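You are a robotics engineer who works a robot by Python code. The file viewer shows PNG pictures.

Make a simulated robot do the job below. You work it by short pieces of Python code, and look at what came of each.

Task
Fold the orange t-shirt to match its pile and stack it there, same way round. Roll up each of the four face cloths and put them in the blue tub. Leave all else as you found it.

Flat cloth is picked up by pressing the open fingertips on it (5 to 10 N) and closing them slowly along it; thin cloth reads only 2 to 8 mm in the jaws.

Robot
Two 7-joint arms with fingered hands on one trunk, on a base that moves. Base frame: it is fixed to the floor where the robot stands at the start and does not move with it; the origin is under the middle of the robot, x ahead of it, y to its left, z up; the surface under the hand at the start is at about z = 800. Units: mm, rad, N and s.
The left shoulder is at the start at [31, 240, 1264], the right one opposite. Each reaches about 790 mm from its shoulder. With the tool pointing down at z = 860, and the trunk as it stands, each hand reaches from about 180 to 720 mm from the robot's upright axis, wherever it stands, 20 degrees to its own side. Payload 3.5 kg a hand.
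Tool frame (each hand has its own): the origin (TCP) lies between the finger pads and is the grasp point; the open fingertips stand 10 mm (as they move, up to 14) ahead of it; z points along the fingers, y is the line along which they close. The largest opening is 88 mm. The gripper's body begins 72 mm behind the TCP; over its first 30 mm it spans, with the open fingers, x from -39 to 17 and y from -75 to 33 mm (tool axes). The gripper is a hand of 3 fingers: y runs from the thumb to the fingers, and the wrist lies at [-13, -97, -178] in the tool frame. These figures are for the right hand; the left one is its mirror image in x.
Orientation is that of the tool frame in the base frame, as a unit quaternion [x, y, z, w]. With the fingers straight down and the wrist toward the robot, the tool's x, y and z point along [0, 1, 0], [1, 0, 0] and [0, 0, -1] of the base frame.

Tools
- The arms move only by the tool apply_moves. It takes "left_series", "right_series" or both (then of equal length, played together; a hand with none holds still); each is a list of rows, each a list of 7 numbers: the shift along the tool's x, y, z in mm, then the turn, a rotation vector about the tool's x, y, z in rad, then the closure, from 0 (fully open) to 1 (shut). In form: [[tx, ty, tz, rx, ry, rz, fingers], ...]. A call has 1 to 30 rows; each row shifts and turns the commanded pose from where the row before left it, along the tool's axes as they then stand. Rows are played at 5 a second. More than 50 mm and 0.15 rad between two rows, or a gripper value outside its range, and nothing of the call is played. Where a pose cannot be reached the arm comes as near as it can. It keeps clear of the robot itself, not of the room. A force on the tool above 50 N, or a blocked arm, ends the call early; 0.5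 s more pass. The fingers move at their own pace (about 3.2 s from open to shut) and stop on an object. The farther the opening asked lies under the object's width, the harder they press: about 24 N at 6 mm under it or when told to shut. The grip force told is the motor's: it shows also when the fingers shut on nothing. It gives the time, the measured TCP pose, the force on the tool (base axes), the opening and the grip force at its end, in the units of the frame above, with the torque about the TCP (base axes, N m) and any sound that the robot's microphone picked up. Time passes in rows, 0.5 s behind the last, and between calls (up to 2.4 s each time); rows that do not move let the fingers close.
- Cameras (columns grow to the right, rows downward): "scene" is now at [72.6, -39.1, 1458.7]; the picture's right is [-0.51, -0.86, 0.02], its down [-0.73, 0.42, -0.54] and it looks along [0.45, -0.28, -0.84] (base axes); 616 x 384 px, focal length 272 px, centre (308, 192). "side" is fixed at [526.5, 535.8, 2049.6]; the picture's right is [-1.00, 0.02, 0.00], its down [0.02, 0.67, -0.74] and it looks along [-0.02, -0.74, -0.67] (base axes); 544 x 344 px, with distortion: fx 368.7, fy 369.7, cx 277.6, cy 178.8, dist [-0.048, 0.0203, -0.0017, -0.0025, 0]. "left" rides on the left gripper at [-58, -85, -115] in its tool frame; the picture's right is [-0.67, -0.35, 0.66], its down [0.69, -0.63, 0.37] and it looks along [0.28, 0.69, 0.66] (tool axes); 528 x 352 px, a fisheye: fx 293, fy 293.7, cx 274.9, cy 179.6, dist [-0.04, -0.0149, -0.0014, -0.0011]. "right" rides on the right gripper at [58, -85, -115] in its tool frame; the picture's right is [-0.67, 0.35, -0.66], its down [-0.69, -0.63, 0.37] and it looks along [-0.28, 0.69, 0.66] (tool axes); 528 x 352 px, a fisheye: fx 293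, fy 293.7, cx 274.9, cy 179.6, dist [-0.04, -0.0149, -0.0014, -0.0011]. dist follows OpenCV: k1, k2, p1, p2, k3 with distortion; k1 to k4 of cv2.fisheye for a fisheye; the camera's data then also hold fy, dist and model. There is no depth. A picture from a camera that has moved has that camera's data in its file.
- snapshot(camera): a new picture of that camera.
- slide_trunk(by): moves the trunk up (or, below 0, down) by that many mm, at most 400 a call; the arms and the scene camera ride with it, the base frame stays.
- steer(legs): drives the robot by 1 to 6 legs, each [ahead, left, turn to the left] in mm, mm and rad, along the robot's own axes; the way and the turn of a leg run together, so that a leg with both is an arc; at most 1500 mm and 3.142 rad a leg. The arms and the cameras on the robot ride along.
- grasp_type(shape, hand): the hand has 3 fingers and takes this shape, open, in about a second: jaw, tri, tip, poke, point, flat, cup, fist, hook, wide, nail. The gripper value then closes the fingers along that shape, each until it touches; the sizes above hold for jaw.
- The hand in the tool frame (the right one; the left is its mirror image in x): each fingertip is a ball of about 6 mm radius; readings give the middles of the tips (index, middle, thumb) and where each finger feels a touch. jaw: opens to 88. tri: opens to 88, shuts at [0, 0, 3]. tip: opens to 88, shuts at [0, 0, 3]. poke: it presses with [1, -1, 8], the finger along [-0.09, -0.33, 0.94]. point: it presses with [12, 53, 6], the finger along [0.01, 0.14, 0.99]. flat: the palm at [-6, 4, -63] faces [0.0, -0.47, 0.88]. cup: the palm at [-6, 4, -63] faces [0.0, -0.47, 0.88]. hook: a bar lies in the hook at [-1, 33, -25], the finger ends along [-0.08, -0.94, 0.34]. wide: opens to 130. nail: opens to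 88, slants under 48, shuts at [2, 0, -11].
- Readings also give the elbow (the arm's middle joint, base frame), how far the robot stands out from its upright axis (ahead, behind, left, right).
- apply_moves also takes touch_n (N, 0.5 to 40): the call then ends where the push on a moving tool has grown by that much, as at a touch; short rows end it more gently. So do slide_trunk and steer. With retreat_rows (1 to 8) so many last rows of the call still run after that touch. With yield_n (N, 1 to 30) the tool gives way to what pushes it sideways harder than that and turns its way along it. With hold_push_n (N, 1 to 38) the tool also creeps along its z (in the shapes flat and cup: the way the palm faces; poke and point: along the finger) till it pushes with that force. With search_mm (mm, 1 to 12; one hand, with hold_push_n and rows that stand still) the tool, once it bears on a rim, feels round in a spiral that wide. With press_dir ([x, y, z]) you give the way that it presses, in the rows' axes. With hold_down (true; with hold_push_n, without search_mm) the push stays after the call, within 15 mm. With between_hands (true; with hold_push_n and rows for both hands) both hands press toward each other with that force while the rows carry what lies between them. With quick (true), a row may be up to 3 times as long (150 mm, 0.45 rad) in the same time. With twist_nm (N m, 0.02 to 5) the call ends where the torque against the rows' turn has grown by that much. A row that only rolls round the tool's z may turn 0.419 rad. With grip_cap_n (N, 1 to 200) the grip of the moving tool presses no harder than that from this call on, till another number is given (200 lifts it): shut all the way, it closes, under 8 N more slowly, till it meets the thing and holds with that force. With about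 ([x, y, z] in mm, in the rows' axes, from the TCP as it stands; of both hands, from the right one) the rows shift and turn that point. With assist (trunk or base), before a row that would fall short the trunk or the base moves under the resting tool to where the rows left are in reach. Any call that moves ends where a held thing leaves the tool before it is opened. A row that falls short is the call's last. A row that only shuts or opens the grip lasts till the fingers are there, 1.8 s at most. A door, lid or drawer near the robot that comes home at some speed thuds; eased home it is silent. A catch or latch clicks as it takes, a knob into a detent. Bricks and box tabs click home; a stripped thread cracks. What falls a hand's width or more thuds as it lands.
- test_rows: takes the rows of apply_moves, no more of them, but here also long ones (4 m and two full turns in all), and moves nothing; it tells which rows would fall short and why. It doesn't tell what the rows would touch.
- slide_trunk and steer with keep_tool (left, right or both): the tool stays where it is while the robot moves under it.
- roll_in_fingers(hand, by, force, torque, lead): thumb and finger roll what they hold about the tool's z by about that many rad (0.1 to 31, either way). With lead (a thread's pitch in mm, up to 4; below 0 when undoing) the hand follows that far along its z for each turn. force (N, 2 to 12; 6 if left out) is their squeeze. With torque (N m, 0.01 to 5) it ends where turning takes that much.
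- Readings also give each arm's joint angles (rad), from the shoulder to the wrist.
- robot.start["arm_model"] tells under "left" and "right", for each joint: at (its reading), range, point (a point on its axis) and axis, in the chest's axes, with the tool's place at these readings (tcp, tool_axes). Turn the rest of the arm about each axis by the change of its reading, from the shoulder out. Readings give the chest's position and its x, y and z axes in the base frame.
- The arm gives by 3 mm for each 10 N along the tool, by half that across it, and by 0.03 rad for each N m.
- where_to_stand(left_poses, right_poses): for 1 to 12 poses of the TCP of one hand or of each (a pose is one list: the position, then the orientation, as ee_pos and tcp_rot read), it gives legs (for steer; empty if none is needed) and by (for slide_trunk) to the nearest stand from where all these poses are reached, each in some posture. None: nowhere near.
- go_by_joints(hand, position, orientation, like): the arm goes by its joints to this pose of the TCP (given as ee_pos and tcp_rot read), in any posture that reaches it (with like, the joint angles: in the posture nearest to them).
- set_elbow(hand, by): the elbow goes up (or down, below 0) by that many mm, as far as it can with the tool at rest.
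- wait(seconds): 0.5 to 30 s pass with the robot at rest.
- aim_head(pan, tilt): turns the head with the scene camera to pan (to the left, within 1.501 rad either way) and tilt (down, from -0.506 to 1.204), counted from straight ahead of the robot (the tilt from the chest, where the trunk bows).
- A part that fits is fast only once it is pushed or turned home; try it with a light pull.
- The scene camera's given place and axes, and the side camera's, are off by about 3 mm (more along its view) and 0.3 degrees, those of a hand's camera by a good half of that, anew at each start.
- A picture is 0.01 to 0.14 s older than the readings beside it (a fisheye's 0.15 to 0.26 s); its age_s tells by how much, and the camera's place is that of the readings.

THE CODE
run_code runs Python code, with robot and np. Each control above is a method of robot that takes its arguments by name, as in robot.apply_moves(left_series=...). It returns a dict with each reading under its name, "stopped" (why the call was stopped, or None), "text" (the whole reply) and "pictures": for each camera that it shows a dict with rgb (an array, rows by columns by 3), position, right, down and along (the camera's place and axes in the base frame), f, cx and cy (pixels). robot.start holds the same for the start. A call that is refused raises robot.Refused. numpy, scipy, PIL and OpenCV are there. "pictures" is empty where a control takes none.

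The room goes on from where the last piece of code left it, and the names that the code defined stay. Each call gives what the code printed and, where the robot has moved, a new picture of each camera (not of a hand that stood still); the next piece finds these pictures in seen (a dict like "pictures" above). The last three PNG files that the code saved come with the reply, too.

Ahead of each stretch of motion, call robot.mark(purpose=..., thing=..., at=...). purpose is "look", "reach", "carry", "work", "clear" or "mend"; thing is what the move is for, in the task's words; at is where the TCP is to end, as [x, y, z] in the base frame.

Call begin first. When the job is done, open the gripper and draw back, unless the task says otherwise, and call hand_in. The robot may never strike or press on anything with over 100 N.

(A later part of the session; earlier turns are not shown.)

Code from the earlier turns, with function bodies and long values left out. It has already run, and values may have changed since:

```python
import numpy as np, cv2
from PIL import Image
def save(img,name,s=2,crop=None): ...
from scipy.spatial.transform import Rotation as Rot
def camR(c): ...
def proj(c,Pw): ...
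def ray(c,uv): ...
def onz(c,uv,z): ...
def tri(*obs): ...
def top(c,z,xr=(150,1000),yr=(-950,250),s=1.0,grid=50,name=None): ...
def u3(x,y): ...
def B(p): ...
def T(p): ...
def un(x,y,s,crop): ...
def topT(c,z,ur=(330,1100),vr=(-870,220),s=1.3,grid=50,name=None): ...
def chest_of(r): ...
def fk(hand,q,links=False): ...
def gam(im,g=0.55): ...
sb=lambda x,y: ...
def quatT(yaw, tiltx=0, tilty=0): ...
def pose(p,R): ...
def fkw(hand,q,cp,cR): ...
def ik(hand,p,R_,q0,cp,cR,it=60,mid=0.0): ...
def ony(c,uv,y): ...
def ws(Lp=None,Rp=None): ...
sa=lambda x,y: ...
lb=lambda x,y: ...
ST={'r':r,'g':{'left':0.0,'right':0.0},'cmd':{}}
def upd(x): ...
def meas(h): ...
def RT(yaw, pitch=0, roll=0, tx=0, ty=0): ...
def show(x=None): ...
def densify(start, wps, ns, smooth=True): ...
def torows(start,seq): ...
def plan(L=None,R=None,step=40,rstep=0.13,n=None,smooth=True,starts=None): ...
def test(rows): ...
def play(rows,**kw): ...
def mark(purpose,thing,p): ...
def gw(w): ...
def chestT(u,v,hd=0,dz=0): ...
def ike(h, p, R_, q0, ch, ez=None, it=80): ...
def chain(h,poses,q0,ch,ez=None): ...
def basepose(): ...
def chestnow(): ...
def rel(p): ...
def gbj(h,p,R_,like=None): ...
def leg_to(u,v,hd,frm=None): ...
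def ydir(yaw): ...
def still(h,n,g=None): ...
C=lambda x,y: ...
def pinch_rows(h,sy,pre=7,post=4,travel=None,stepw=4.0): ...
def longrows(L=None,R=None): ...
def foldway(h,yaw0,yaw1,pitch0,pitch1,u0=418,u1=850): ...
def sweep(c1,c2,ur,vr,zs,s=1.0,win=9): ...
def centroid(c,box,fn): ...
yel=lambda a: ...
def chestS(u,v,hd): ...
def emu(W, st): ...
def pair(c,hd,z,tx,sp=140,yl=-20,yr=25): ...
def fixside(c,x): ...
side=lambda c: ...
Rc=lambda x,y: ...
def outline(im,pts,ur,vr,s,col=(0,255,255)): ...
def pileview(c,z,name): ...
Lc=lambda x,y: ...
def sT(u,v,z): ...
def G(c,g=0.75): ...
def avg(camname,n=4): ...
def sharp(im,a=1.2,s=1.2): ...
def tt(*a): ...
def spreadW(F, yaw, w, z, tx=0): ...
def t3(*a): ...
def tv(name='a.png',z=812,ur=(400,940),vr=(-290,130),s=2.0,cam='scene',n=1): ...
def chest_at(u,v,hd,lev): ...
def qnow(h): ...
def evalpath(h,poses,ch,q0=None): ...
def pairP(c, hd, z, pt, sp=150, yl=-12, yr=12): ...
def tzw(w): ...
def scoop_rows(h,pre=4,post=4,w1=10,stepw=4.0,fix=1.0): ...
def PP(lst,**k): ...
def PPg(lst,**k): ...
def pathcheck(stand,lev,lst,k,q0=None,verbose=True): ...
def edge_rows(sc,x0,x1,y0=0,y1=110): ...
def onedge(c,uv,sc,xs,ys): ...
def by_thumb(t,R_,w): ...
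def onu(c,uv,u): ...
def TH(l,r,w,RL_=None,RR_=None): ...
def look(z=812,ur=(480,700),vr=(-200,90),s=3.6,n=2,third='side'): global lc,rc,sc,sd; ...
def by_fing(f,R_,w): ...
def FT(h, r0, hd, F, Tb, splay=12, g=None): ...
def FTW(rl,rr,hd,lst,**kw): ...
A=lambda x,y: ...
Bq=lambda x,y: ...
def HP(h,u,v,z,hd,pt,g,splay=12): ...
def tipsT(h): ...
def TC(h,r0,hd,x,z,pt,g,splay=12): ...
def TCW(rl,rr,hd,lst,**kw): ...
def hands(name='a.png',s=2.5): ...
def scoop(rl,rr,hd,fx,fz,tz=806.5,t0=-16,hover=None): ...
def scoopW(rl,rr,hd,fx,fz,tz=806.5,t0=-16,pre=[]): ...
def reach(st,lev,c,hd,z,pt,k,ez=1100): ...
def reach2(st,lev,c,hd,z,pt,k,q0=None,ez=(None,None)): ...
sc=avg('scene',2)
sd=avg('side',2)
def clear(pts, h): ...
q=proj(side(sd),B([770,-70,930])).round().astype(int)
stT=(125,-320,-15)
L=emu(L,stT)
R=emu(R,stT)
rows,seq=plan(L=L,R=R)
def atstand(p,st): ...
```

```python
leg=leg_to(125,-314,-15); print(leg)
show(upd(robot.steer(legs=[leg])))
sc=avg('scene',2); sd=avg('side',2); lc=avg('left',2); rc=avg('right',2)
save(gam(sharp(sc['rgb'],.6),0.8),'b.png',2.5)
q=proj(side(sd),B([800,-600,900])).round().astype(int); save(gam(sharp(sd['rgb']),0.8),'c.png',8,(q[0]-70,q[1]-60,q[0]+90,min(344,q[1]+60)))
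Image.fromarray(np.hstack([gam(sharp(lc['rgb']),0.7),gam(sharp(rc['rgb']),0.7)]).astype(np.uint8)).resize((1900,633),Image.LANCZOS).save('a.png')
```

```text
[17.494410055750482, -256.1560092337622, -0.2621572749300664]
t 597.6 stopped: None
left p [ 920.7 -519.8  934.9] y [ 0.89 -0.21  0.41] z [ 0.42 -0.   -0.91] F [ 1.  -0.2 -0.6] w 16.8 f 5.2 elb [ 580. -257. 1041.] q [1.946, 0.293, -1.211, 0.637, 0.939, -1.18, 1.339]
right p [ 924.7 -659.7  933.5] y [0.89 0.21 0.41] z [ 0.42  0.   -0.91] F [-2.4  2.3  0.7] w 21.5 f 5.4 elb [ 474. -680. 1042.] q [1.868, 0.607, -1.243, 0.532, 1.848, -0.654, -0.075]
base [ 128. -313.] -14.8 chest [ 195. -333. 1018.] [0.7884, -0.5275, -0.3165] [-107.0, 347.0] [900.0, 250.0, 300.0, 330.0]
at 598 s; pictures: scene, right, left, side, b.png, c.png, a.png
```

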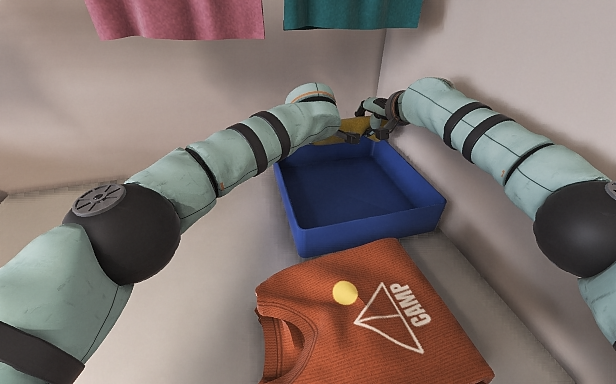

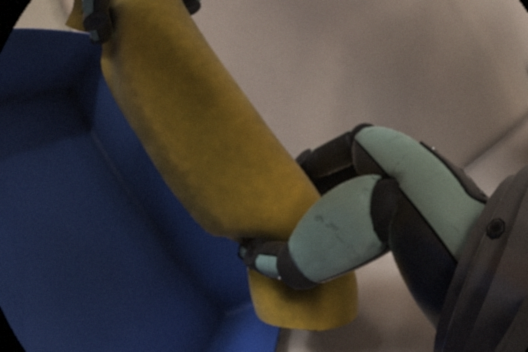

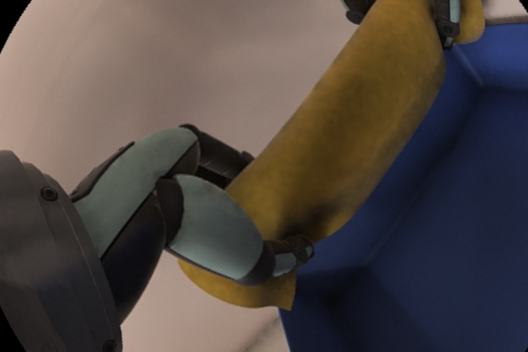

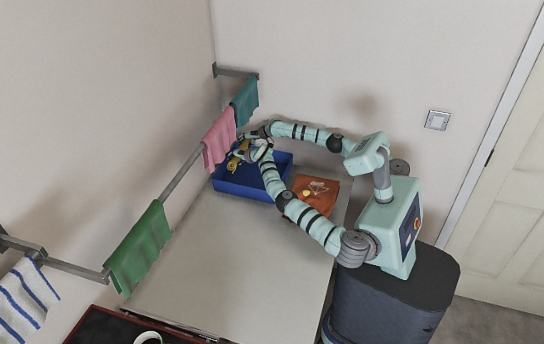

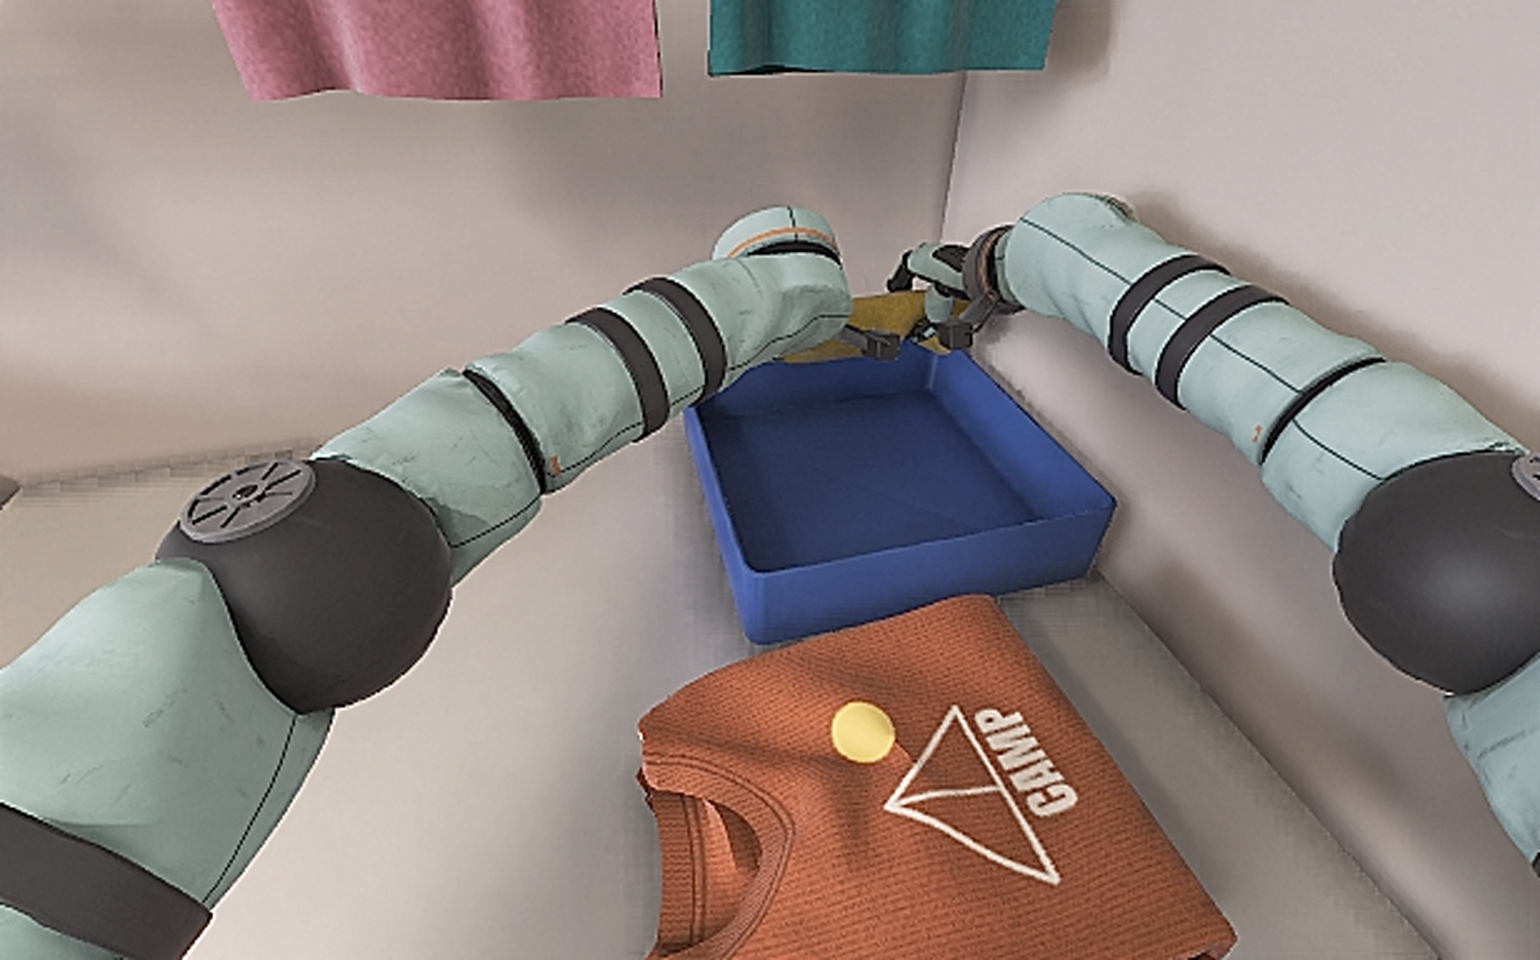

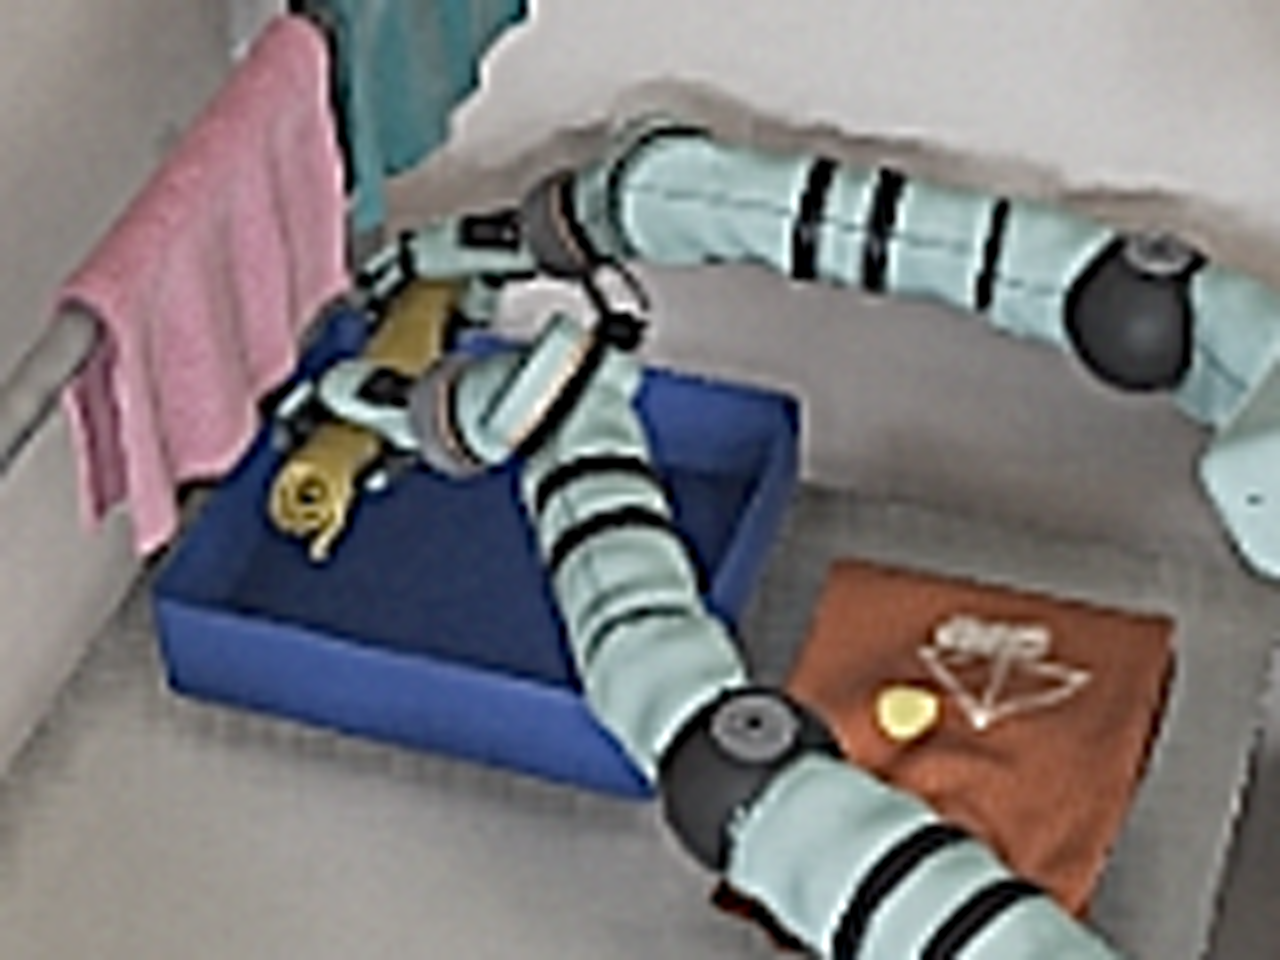

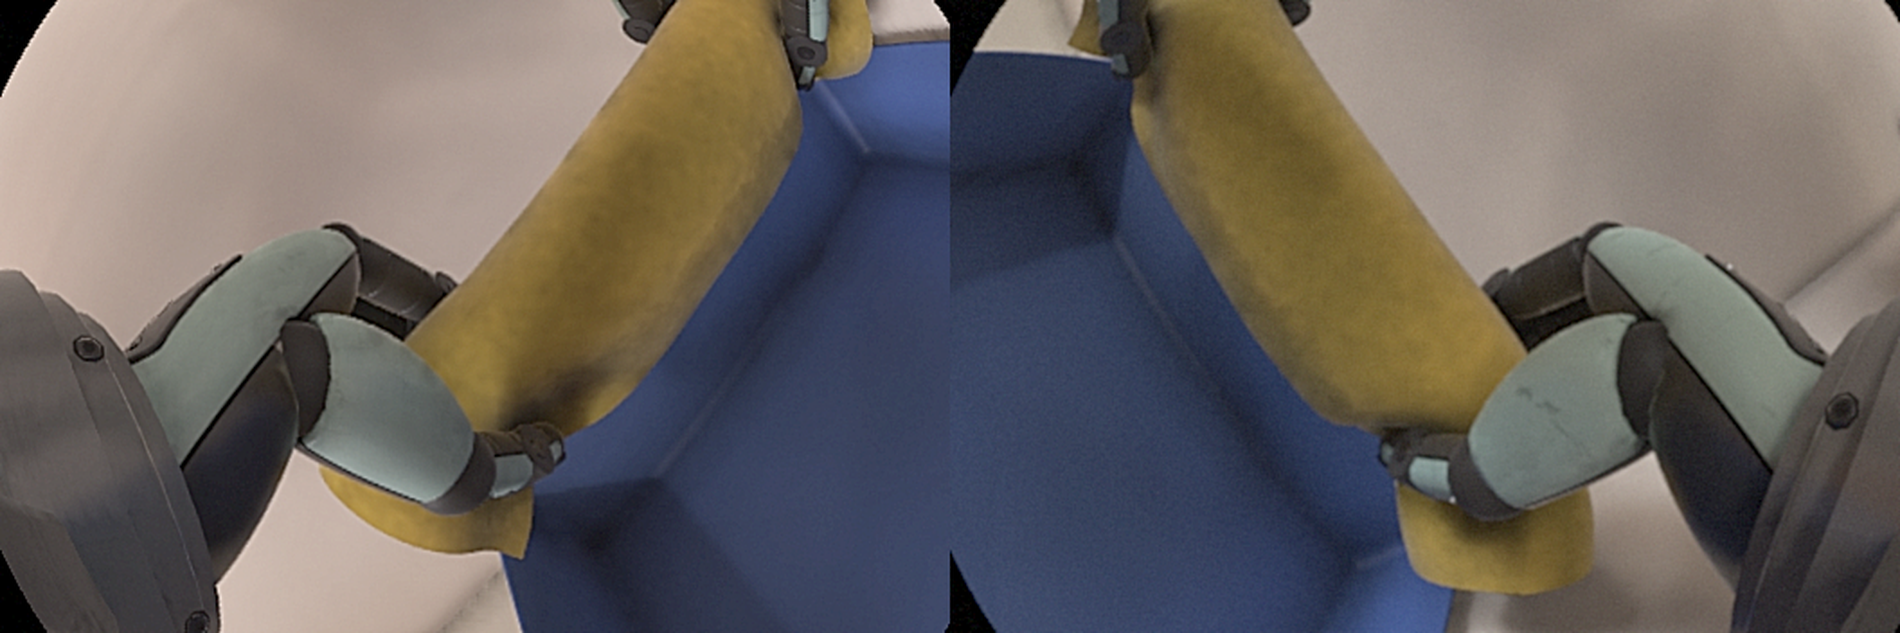

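```python
print('FL',t3((lc,(367.8,266.7)),(rc,(90.6,131.7))))
print('FR',t3((lc,(482,86)),(rc,(226.7,315))))
print('tail L',t3((lc,(290.6,309.4)),(rc,(65.6,23.9))))
ims=[]
for c in (lc,rc):
    d=dict(c); d['rgb']=gam(sharp(c['rgb']),0.6); ims.append(topT(d,804,(760,1040),(-780,-420),2.4,grid=25))
Image.fromarray(np.hstack(ims).astype(np.uint8)).save('a.png')
d=dict(sc); d['rgb']=gam(sharp(sc['rgb'],.6),0.6); topT(d,880,(660,1060),(-800,-400),2.2,grid=25,name='b.png')
topT(d,804,(660,1060),(-800,-400),2.2,grid=25,name='c.png')
```

```text
FL (array([1003.6, -507.6,  804.4]), [1.1, 1.1])
FR (array([1011.5, -744.9,  798.8]), [0.6, 0.6])
tail L (array([ 904.7, -487.8,  913. ]), [0.0, 0.0])
at 598 s; pictures: a.png, b.png, c.png
```

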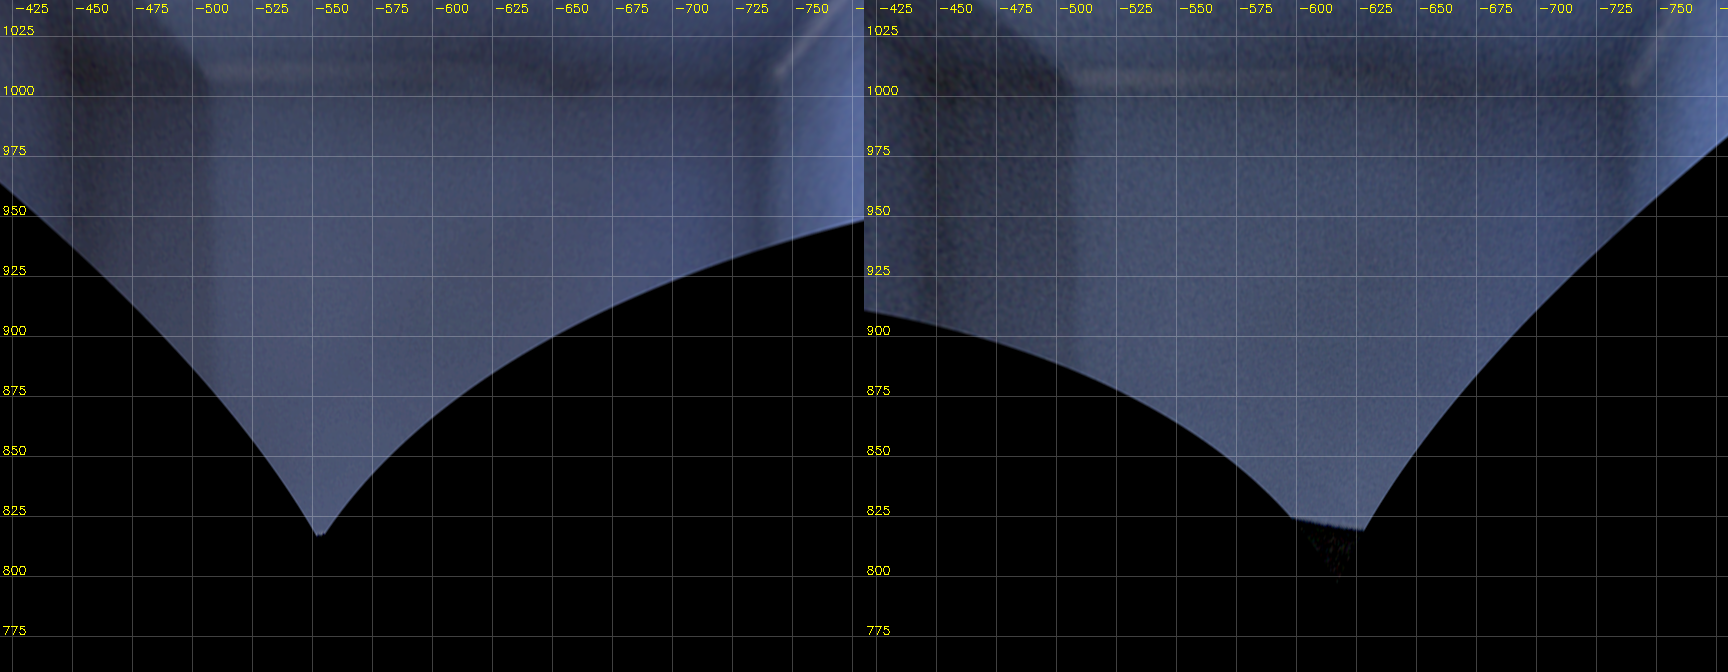

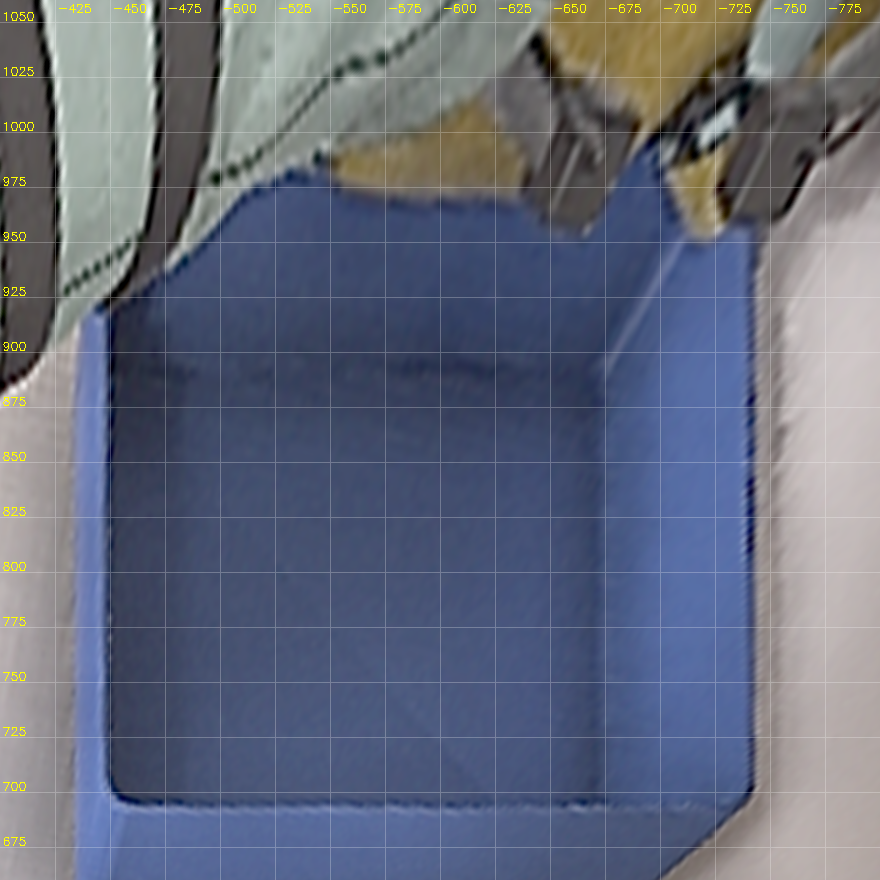

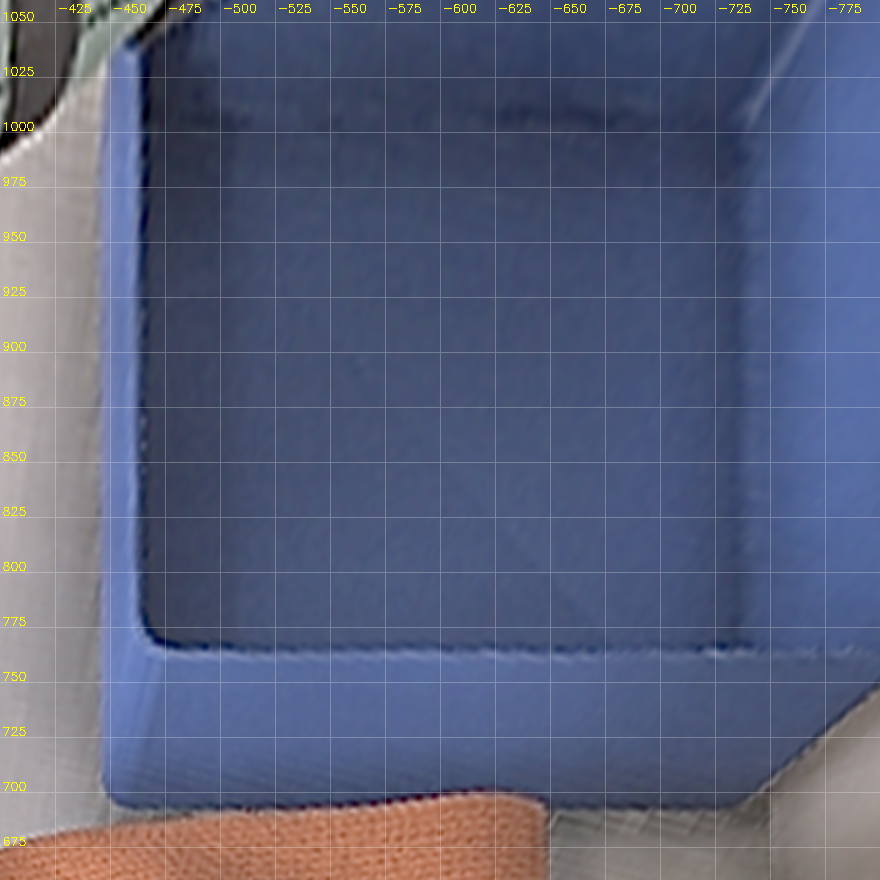

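```python
L,R=PPg([((925,-589),0,860,26,None),((926,-589),0,830,27,None),((917,-589),0,821,26,None)],sp=140)
rows,seq=plan(L=L,R=R,n=[3,2,3]); ok=test(rows)
if ok:
    mark('carry','yellow face cloth roll',(917,-589,821))
    show(play(rows))
def tublook(n=2):
    global sc,sd,lc,rc
    sc=avg('scene',n); sd=avg('side',n); lc=avg('left',n); rc=avg('right',n)
    q=proj(sc,B([850,-595,830])).round().astype(int); save(gam(sharp(sc['rgb'],.6),0.7),'b.png',6,(q[0]-110,max(0,q[1]-80),q[0]+110,q[1]+80))
    q=proj(side(sd),B([840,-595,850])).round().astype(int); save(gam(sharp(sd['rgb']),0.7),'c.png',10,(q[0]-55,q[1]-45,q[0]+60,min(344,q[1]+45)))
    Image.fromarray(np.hstack([gam(sharp(lc['rgb']),0.65),gam(sharp(rc['rgb']),0.65)]).astype(np.uint8)).resize((1900,633),Image.LANCZOS).save('a.png')
tublook()
```

```text
8 rows; ['every row is in reach']
t 600.3 stopped: None
left p [ 917.5 -517.9  821.2] y [ 0.88 -0.21  0.43] z [ 0.44  0.   -0.9 ] F [ 1.8 -1.6  0.1] w 16.8 f 5.1 elb [ 576. -258.  980.] q [1.772, 0.23, -1.285, 0.625, 0.705, -1.052, 1.504]
right p [ 917.5 -657.8  820.3] y [0.88 0.2  0.43] z [ 0.44 -0.   -0.9 ] F [-1.8  2.   1.8] w 21.5 f 5.1 elb [ 466. -693.  982.] q [1.674, 0.593, -1.267, 0.62, 1.686, -0.408, -0.065]
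base [ 128. -313.] -14.8 chest [ 195. -332. 1018.] [0.7885, -0.5274, -0.3164] [-107.0, 347.0] [890.0, 250.0, 300.0, 340.0]
  > left joints allow a turn about the tool's z of: [0.524, -0.175]
  > right joints allow a turn about the tool's z of: [0.0, 0.0]
at 600 s; pictures: scene, right, left, side, b.png, c.png, a.png
```

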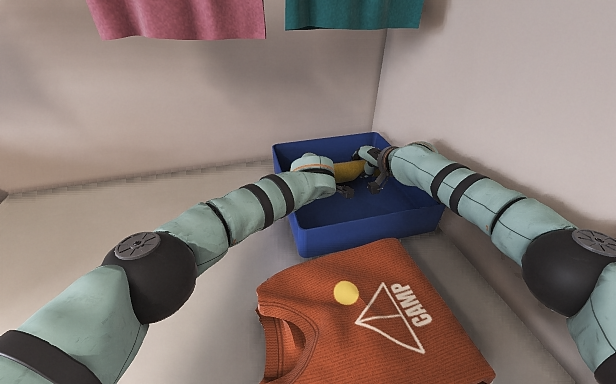

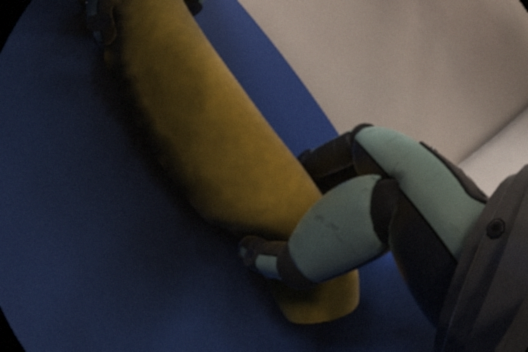

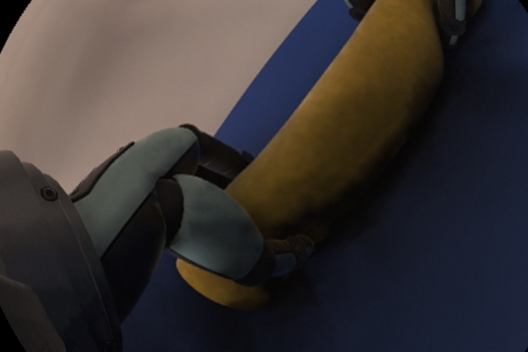

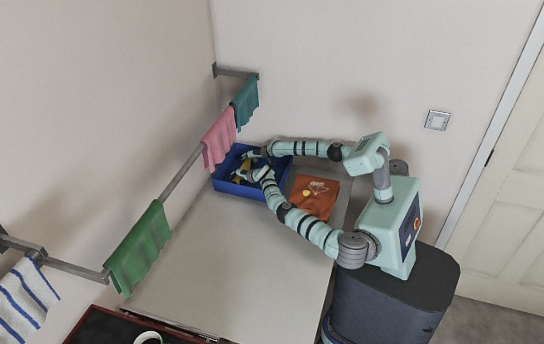

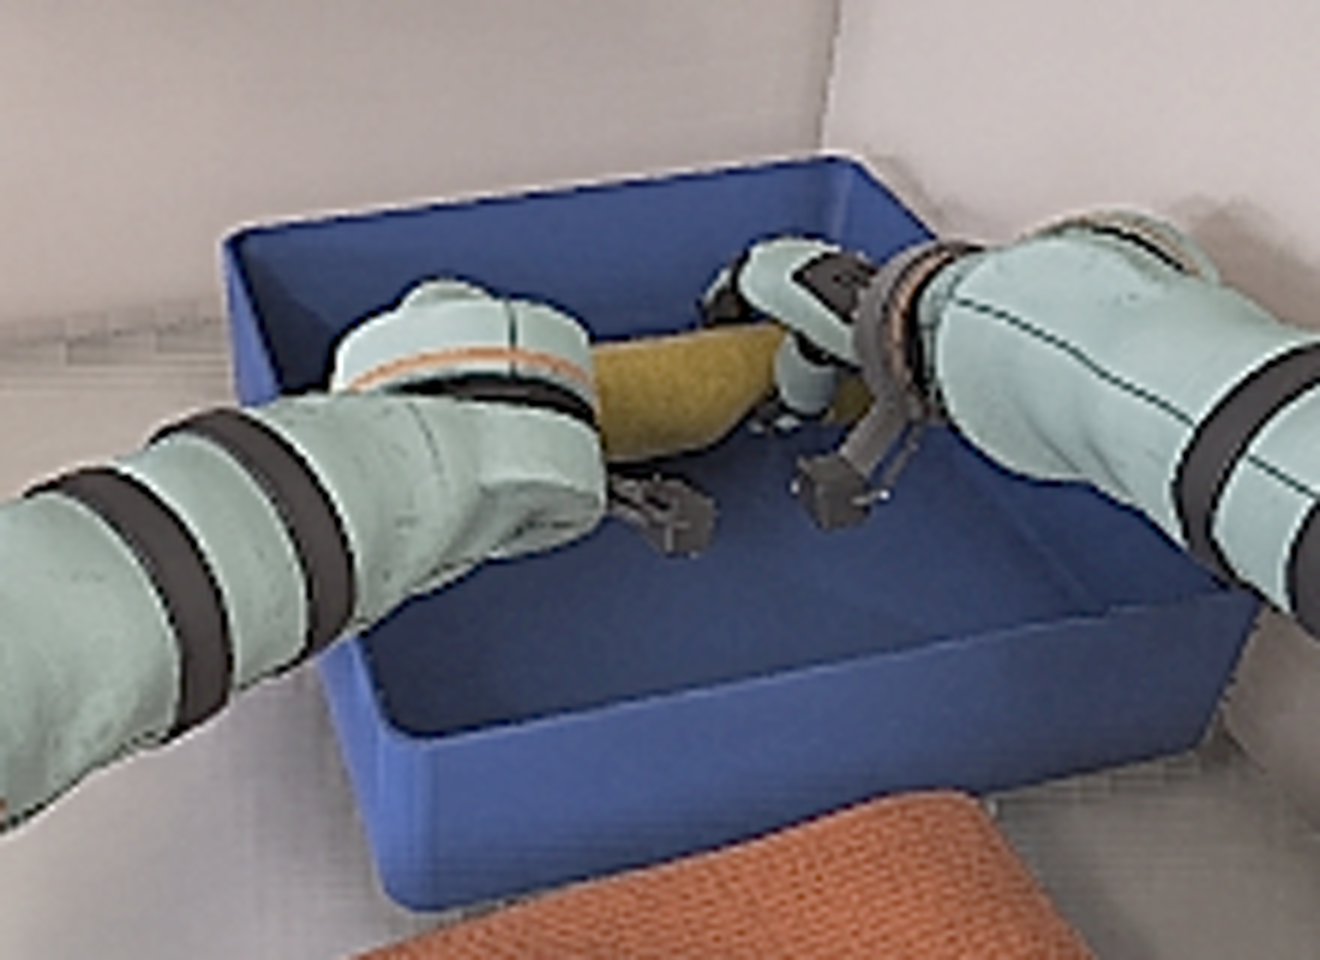

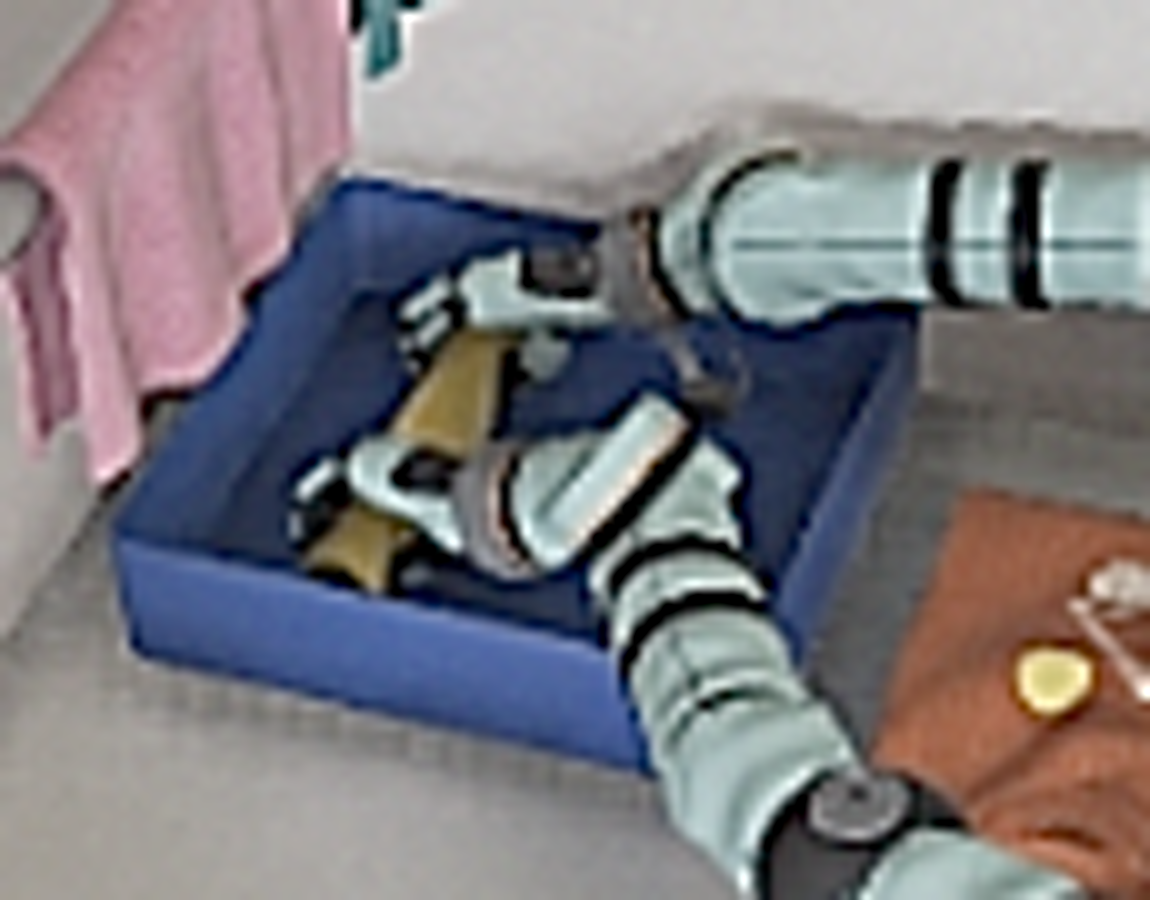

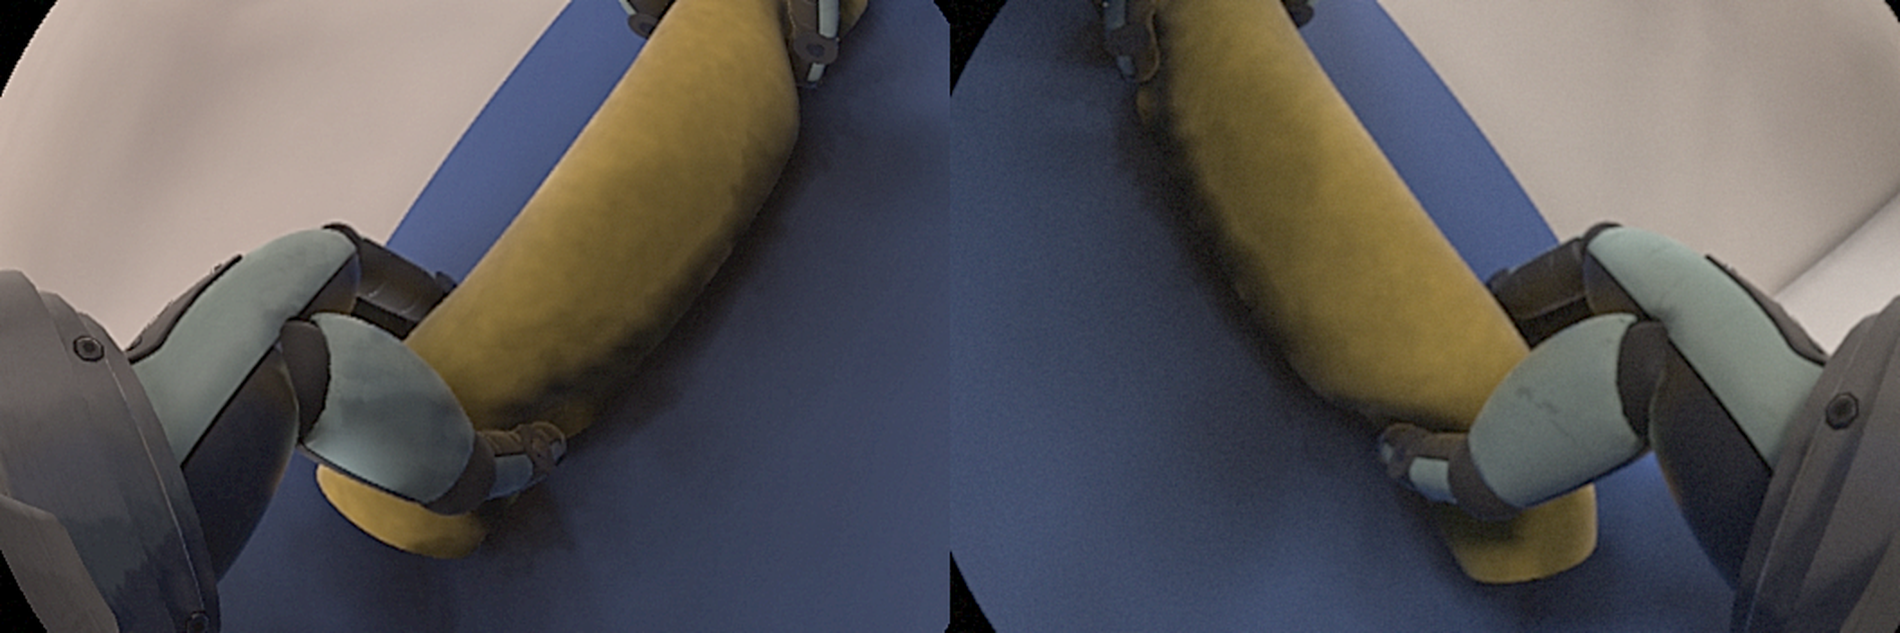

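```python
ST['g']={'left':gw(14),'right':gw(18)}
L,R=PPg([((918,-589),0,823,26,gw(34)),((921,-589),0,831,26,gw(66)),((920,-589),0,840,26,gw(78)),((921,-589),0,935,25,gw(78))],sp=140)
rows,seq=plan(L=L,R=R,n=[4,6,3,4]); ok=test(rows)
if ok:
    mark('clear','yellow face cloth roll',(921,-589,935))
    show(play(rows))
tublook()
```

```text
17 rows; ['every row is in reach']
t 604.7 stopped: None
left p [ 921.6 -519.2  935.9] y [ 0.89 -0.21  0.41] z [ 0.42 -0.   -0.91] F [ 0.1 -0.5 -0.3] w 79.2 f 0.1 elb [ 578. -260. 1040.] q [1.944, 0.279, -1.183, 0.614, 0.922, -1.18, 1.323]
right p [ 920.7 -658.3  935.5] y [0.89 0.21 0.41] z [ 0.42 -0.   -0.91] F [-3.2  0.8  1.6] w 78.9 f 0.0 elb [ 469. -689. 1044.] q [1.864, 0.642, -1.255, 0.6, 1.815, -0.656, -0.017]
base [ 128. -313.] -14.8 chest [ 195. -332. 1018.] [0.7885, -0.5274, -0.3165] [-107.0, 347.0] [910.0, 250.0, 300.0, 340.0]
  > left joints allow a turn about the tool's z of: [0.698, -0.175]
  > right joints allow a turn about the tool's z of: [0.0, 0.0]
at 605 s; pictures: scene, right, left, side, b.png, c.png, a.png
```

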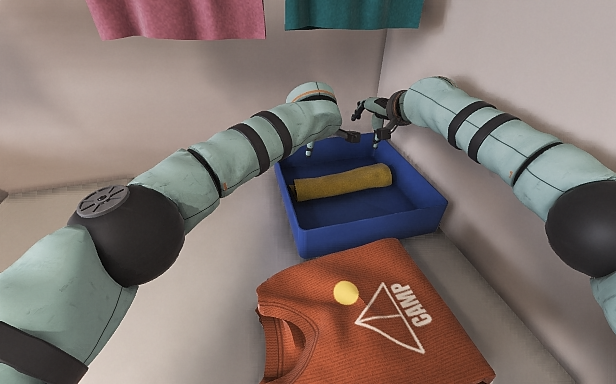

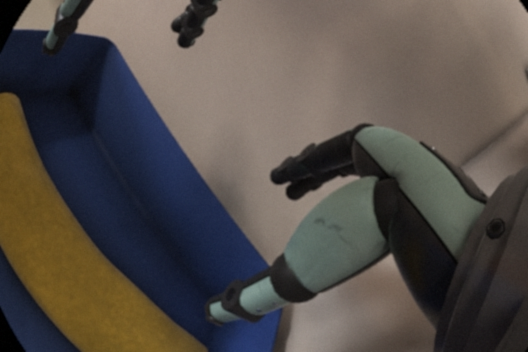

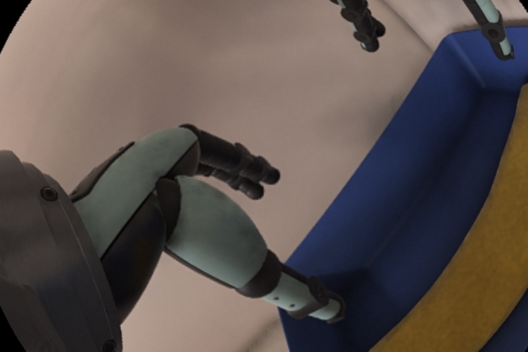

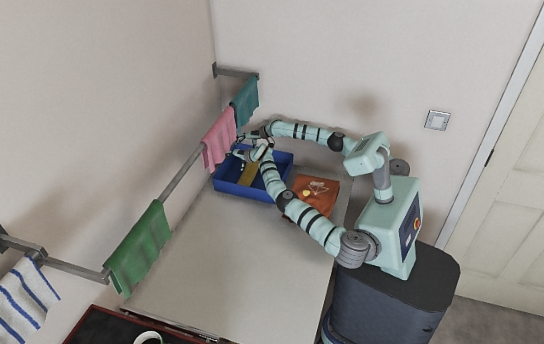

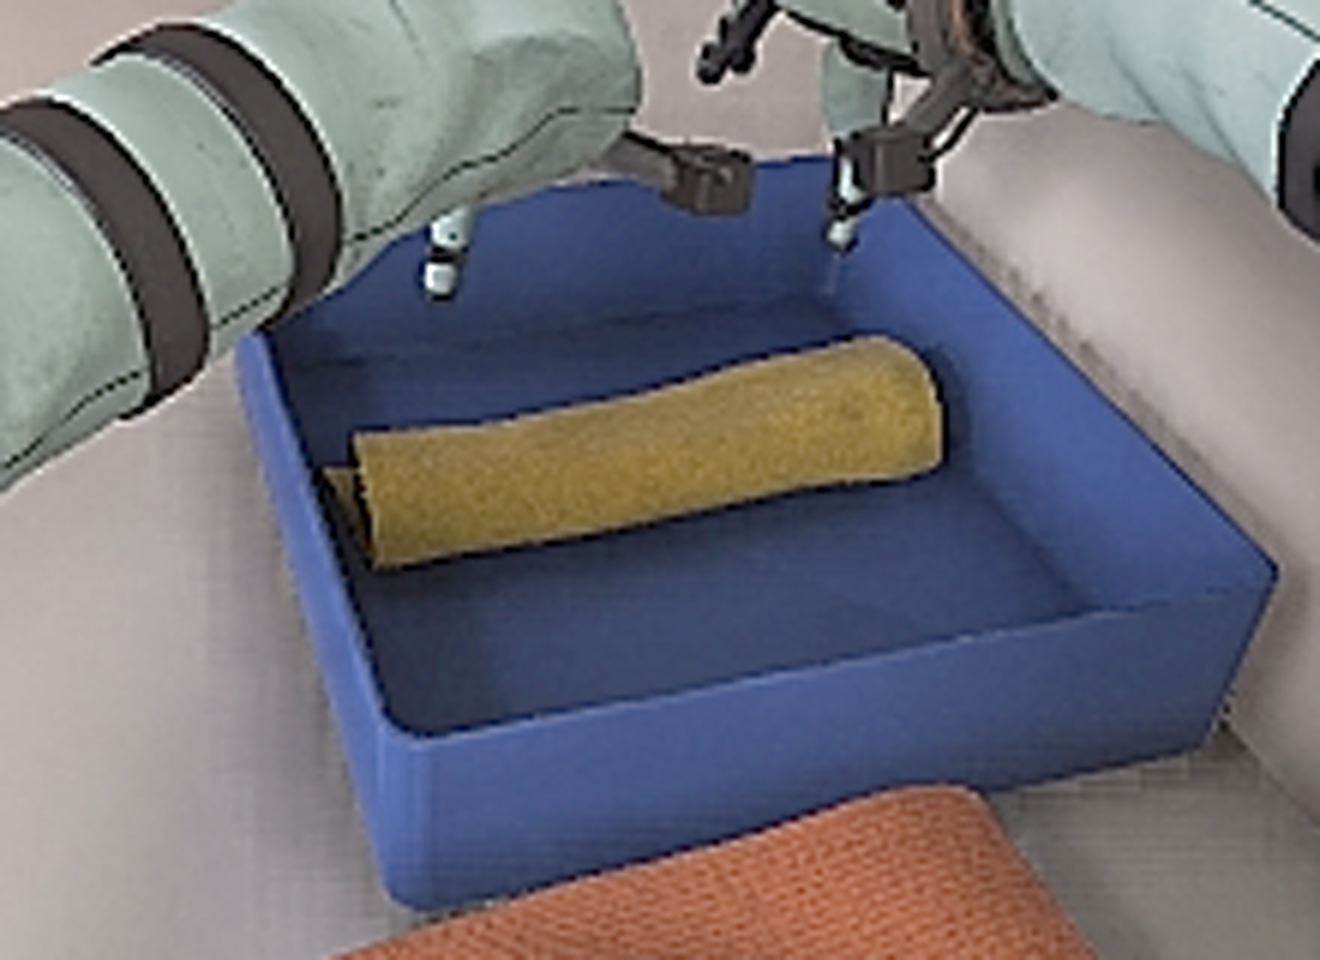

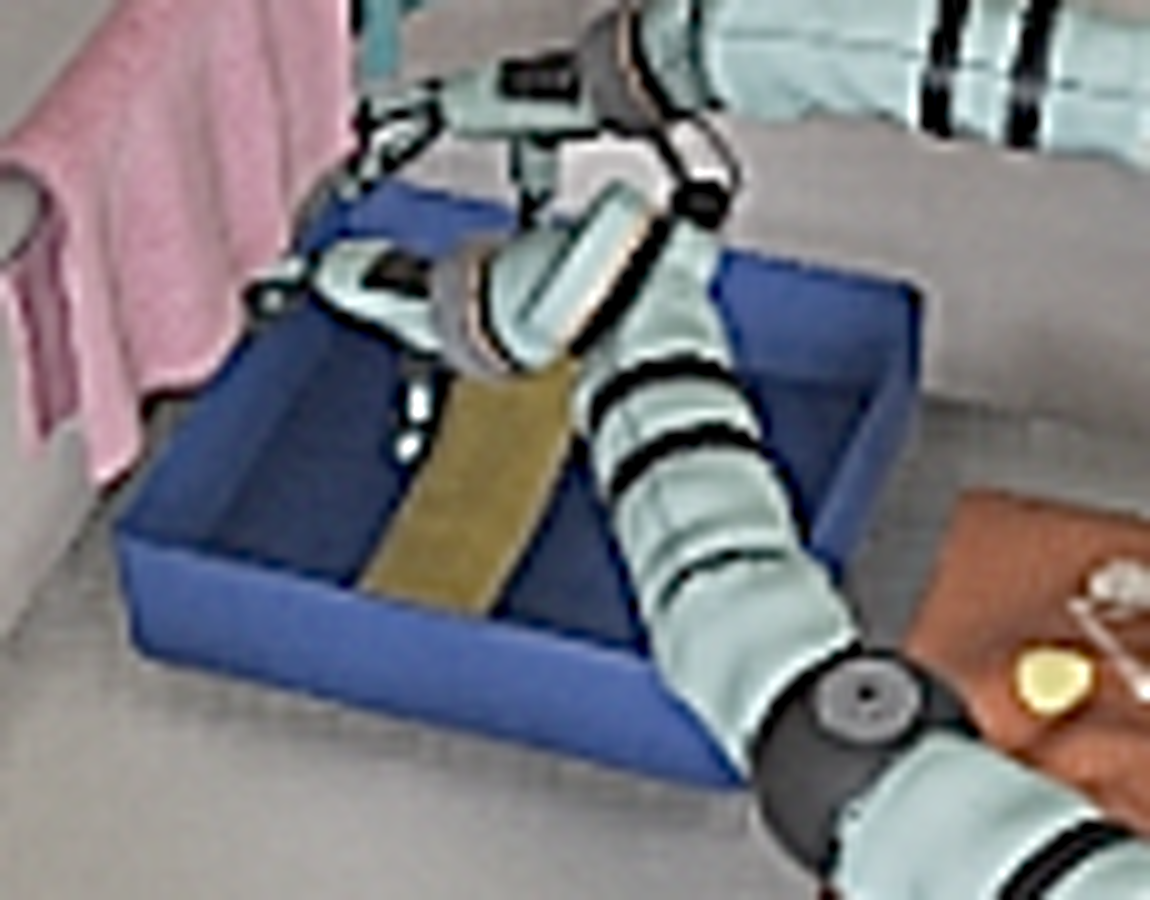

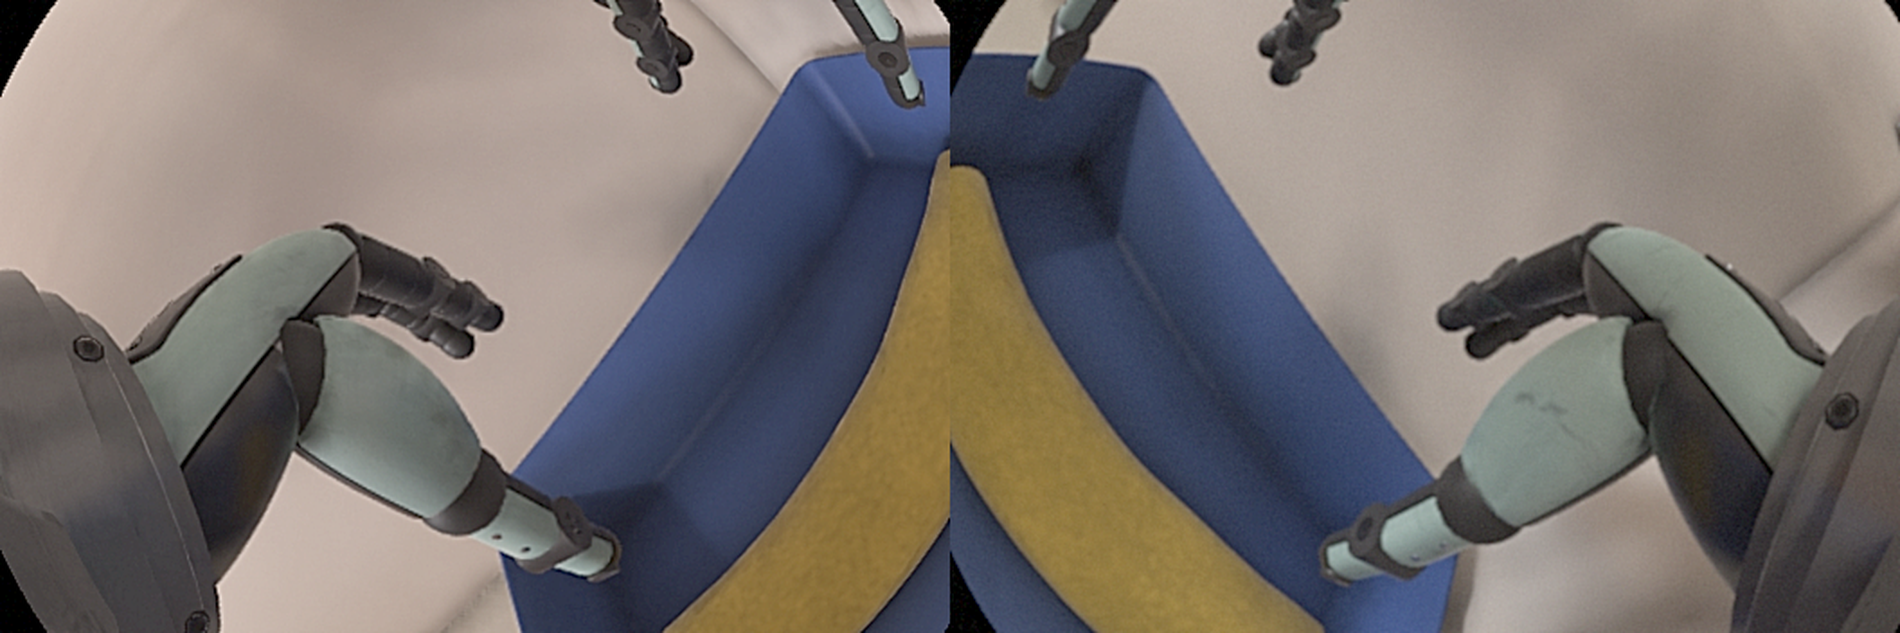

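```python
sc=avg('scene',4); sd=avg('side',4)
d=dict(sc); d['rgb']=gam(sharp(sc['rgb'],.6),0.55); A=topT(d,828,(760,1020),(-760,-430),2.6,grid=25)
d2=side(sd); d2=dict(d2); d2['rgb']=gam(sharp(sd['rgb'],.6),0.6); Bq=topT(d2,828,(760,1020),(-760,-430),2.6,grid=25)
Image.fromarray(np.hstack([A,Bq]).astype(np.uint8)).save('a.png')
q=proj(sc,B([885,-480,825])).round().astype(int); save(gam(sharp(sc['rgb'],.5),0.5),'b.png',20,(q[0]-22,q[1]-20,q[0]+28,q[1]+20))
ims=[]
for c in (lc,rc):
    d=dict(c); d['rgb']=gam(sharp(c['rgb']),0.6); ims.append(topT(d,828,(800,1020),(-760,-430),2.6,grid=25))
Image.fromarray(np.hstack(ims).astype(np.uint8)).save('c.png')
```

```text
at 605 s; pictures: a.png, b.png, c.png
```

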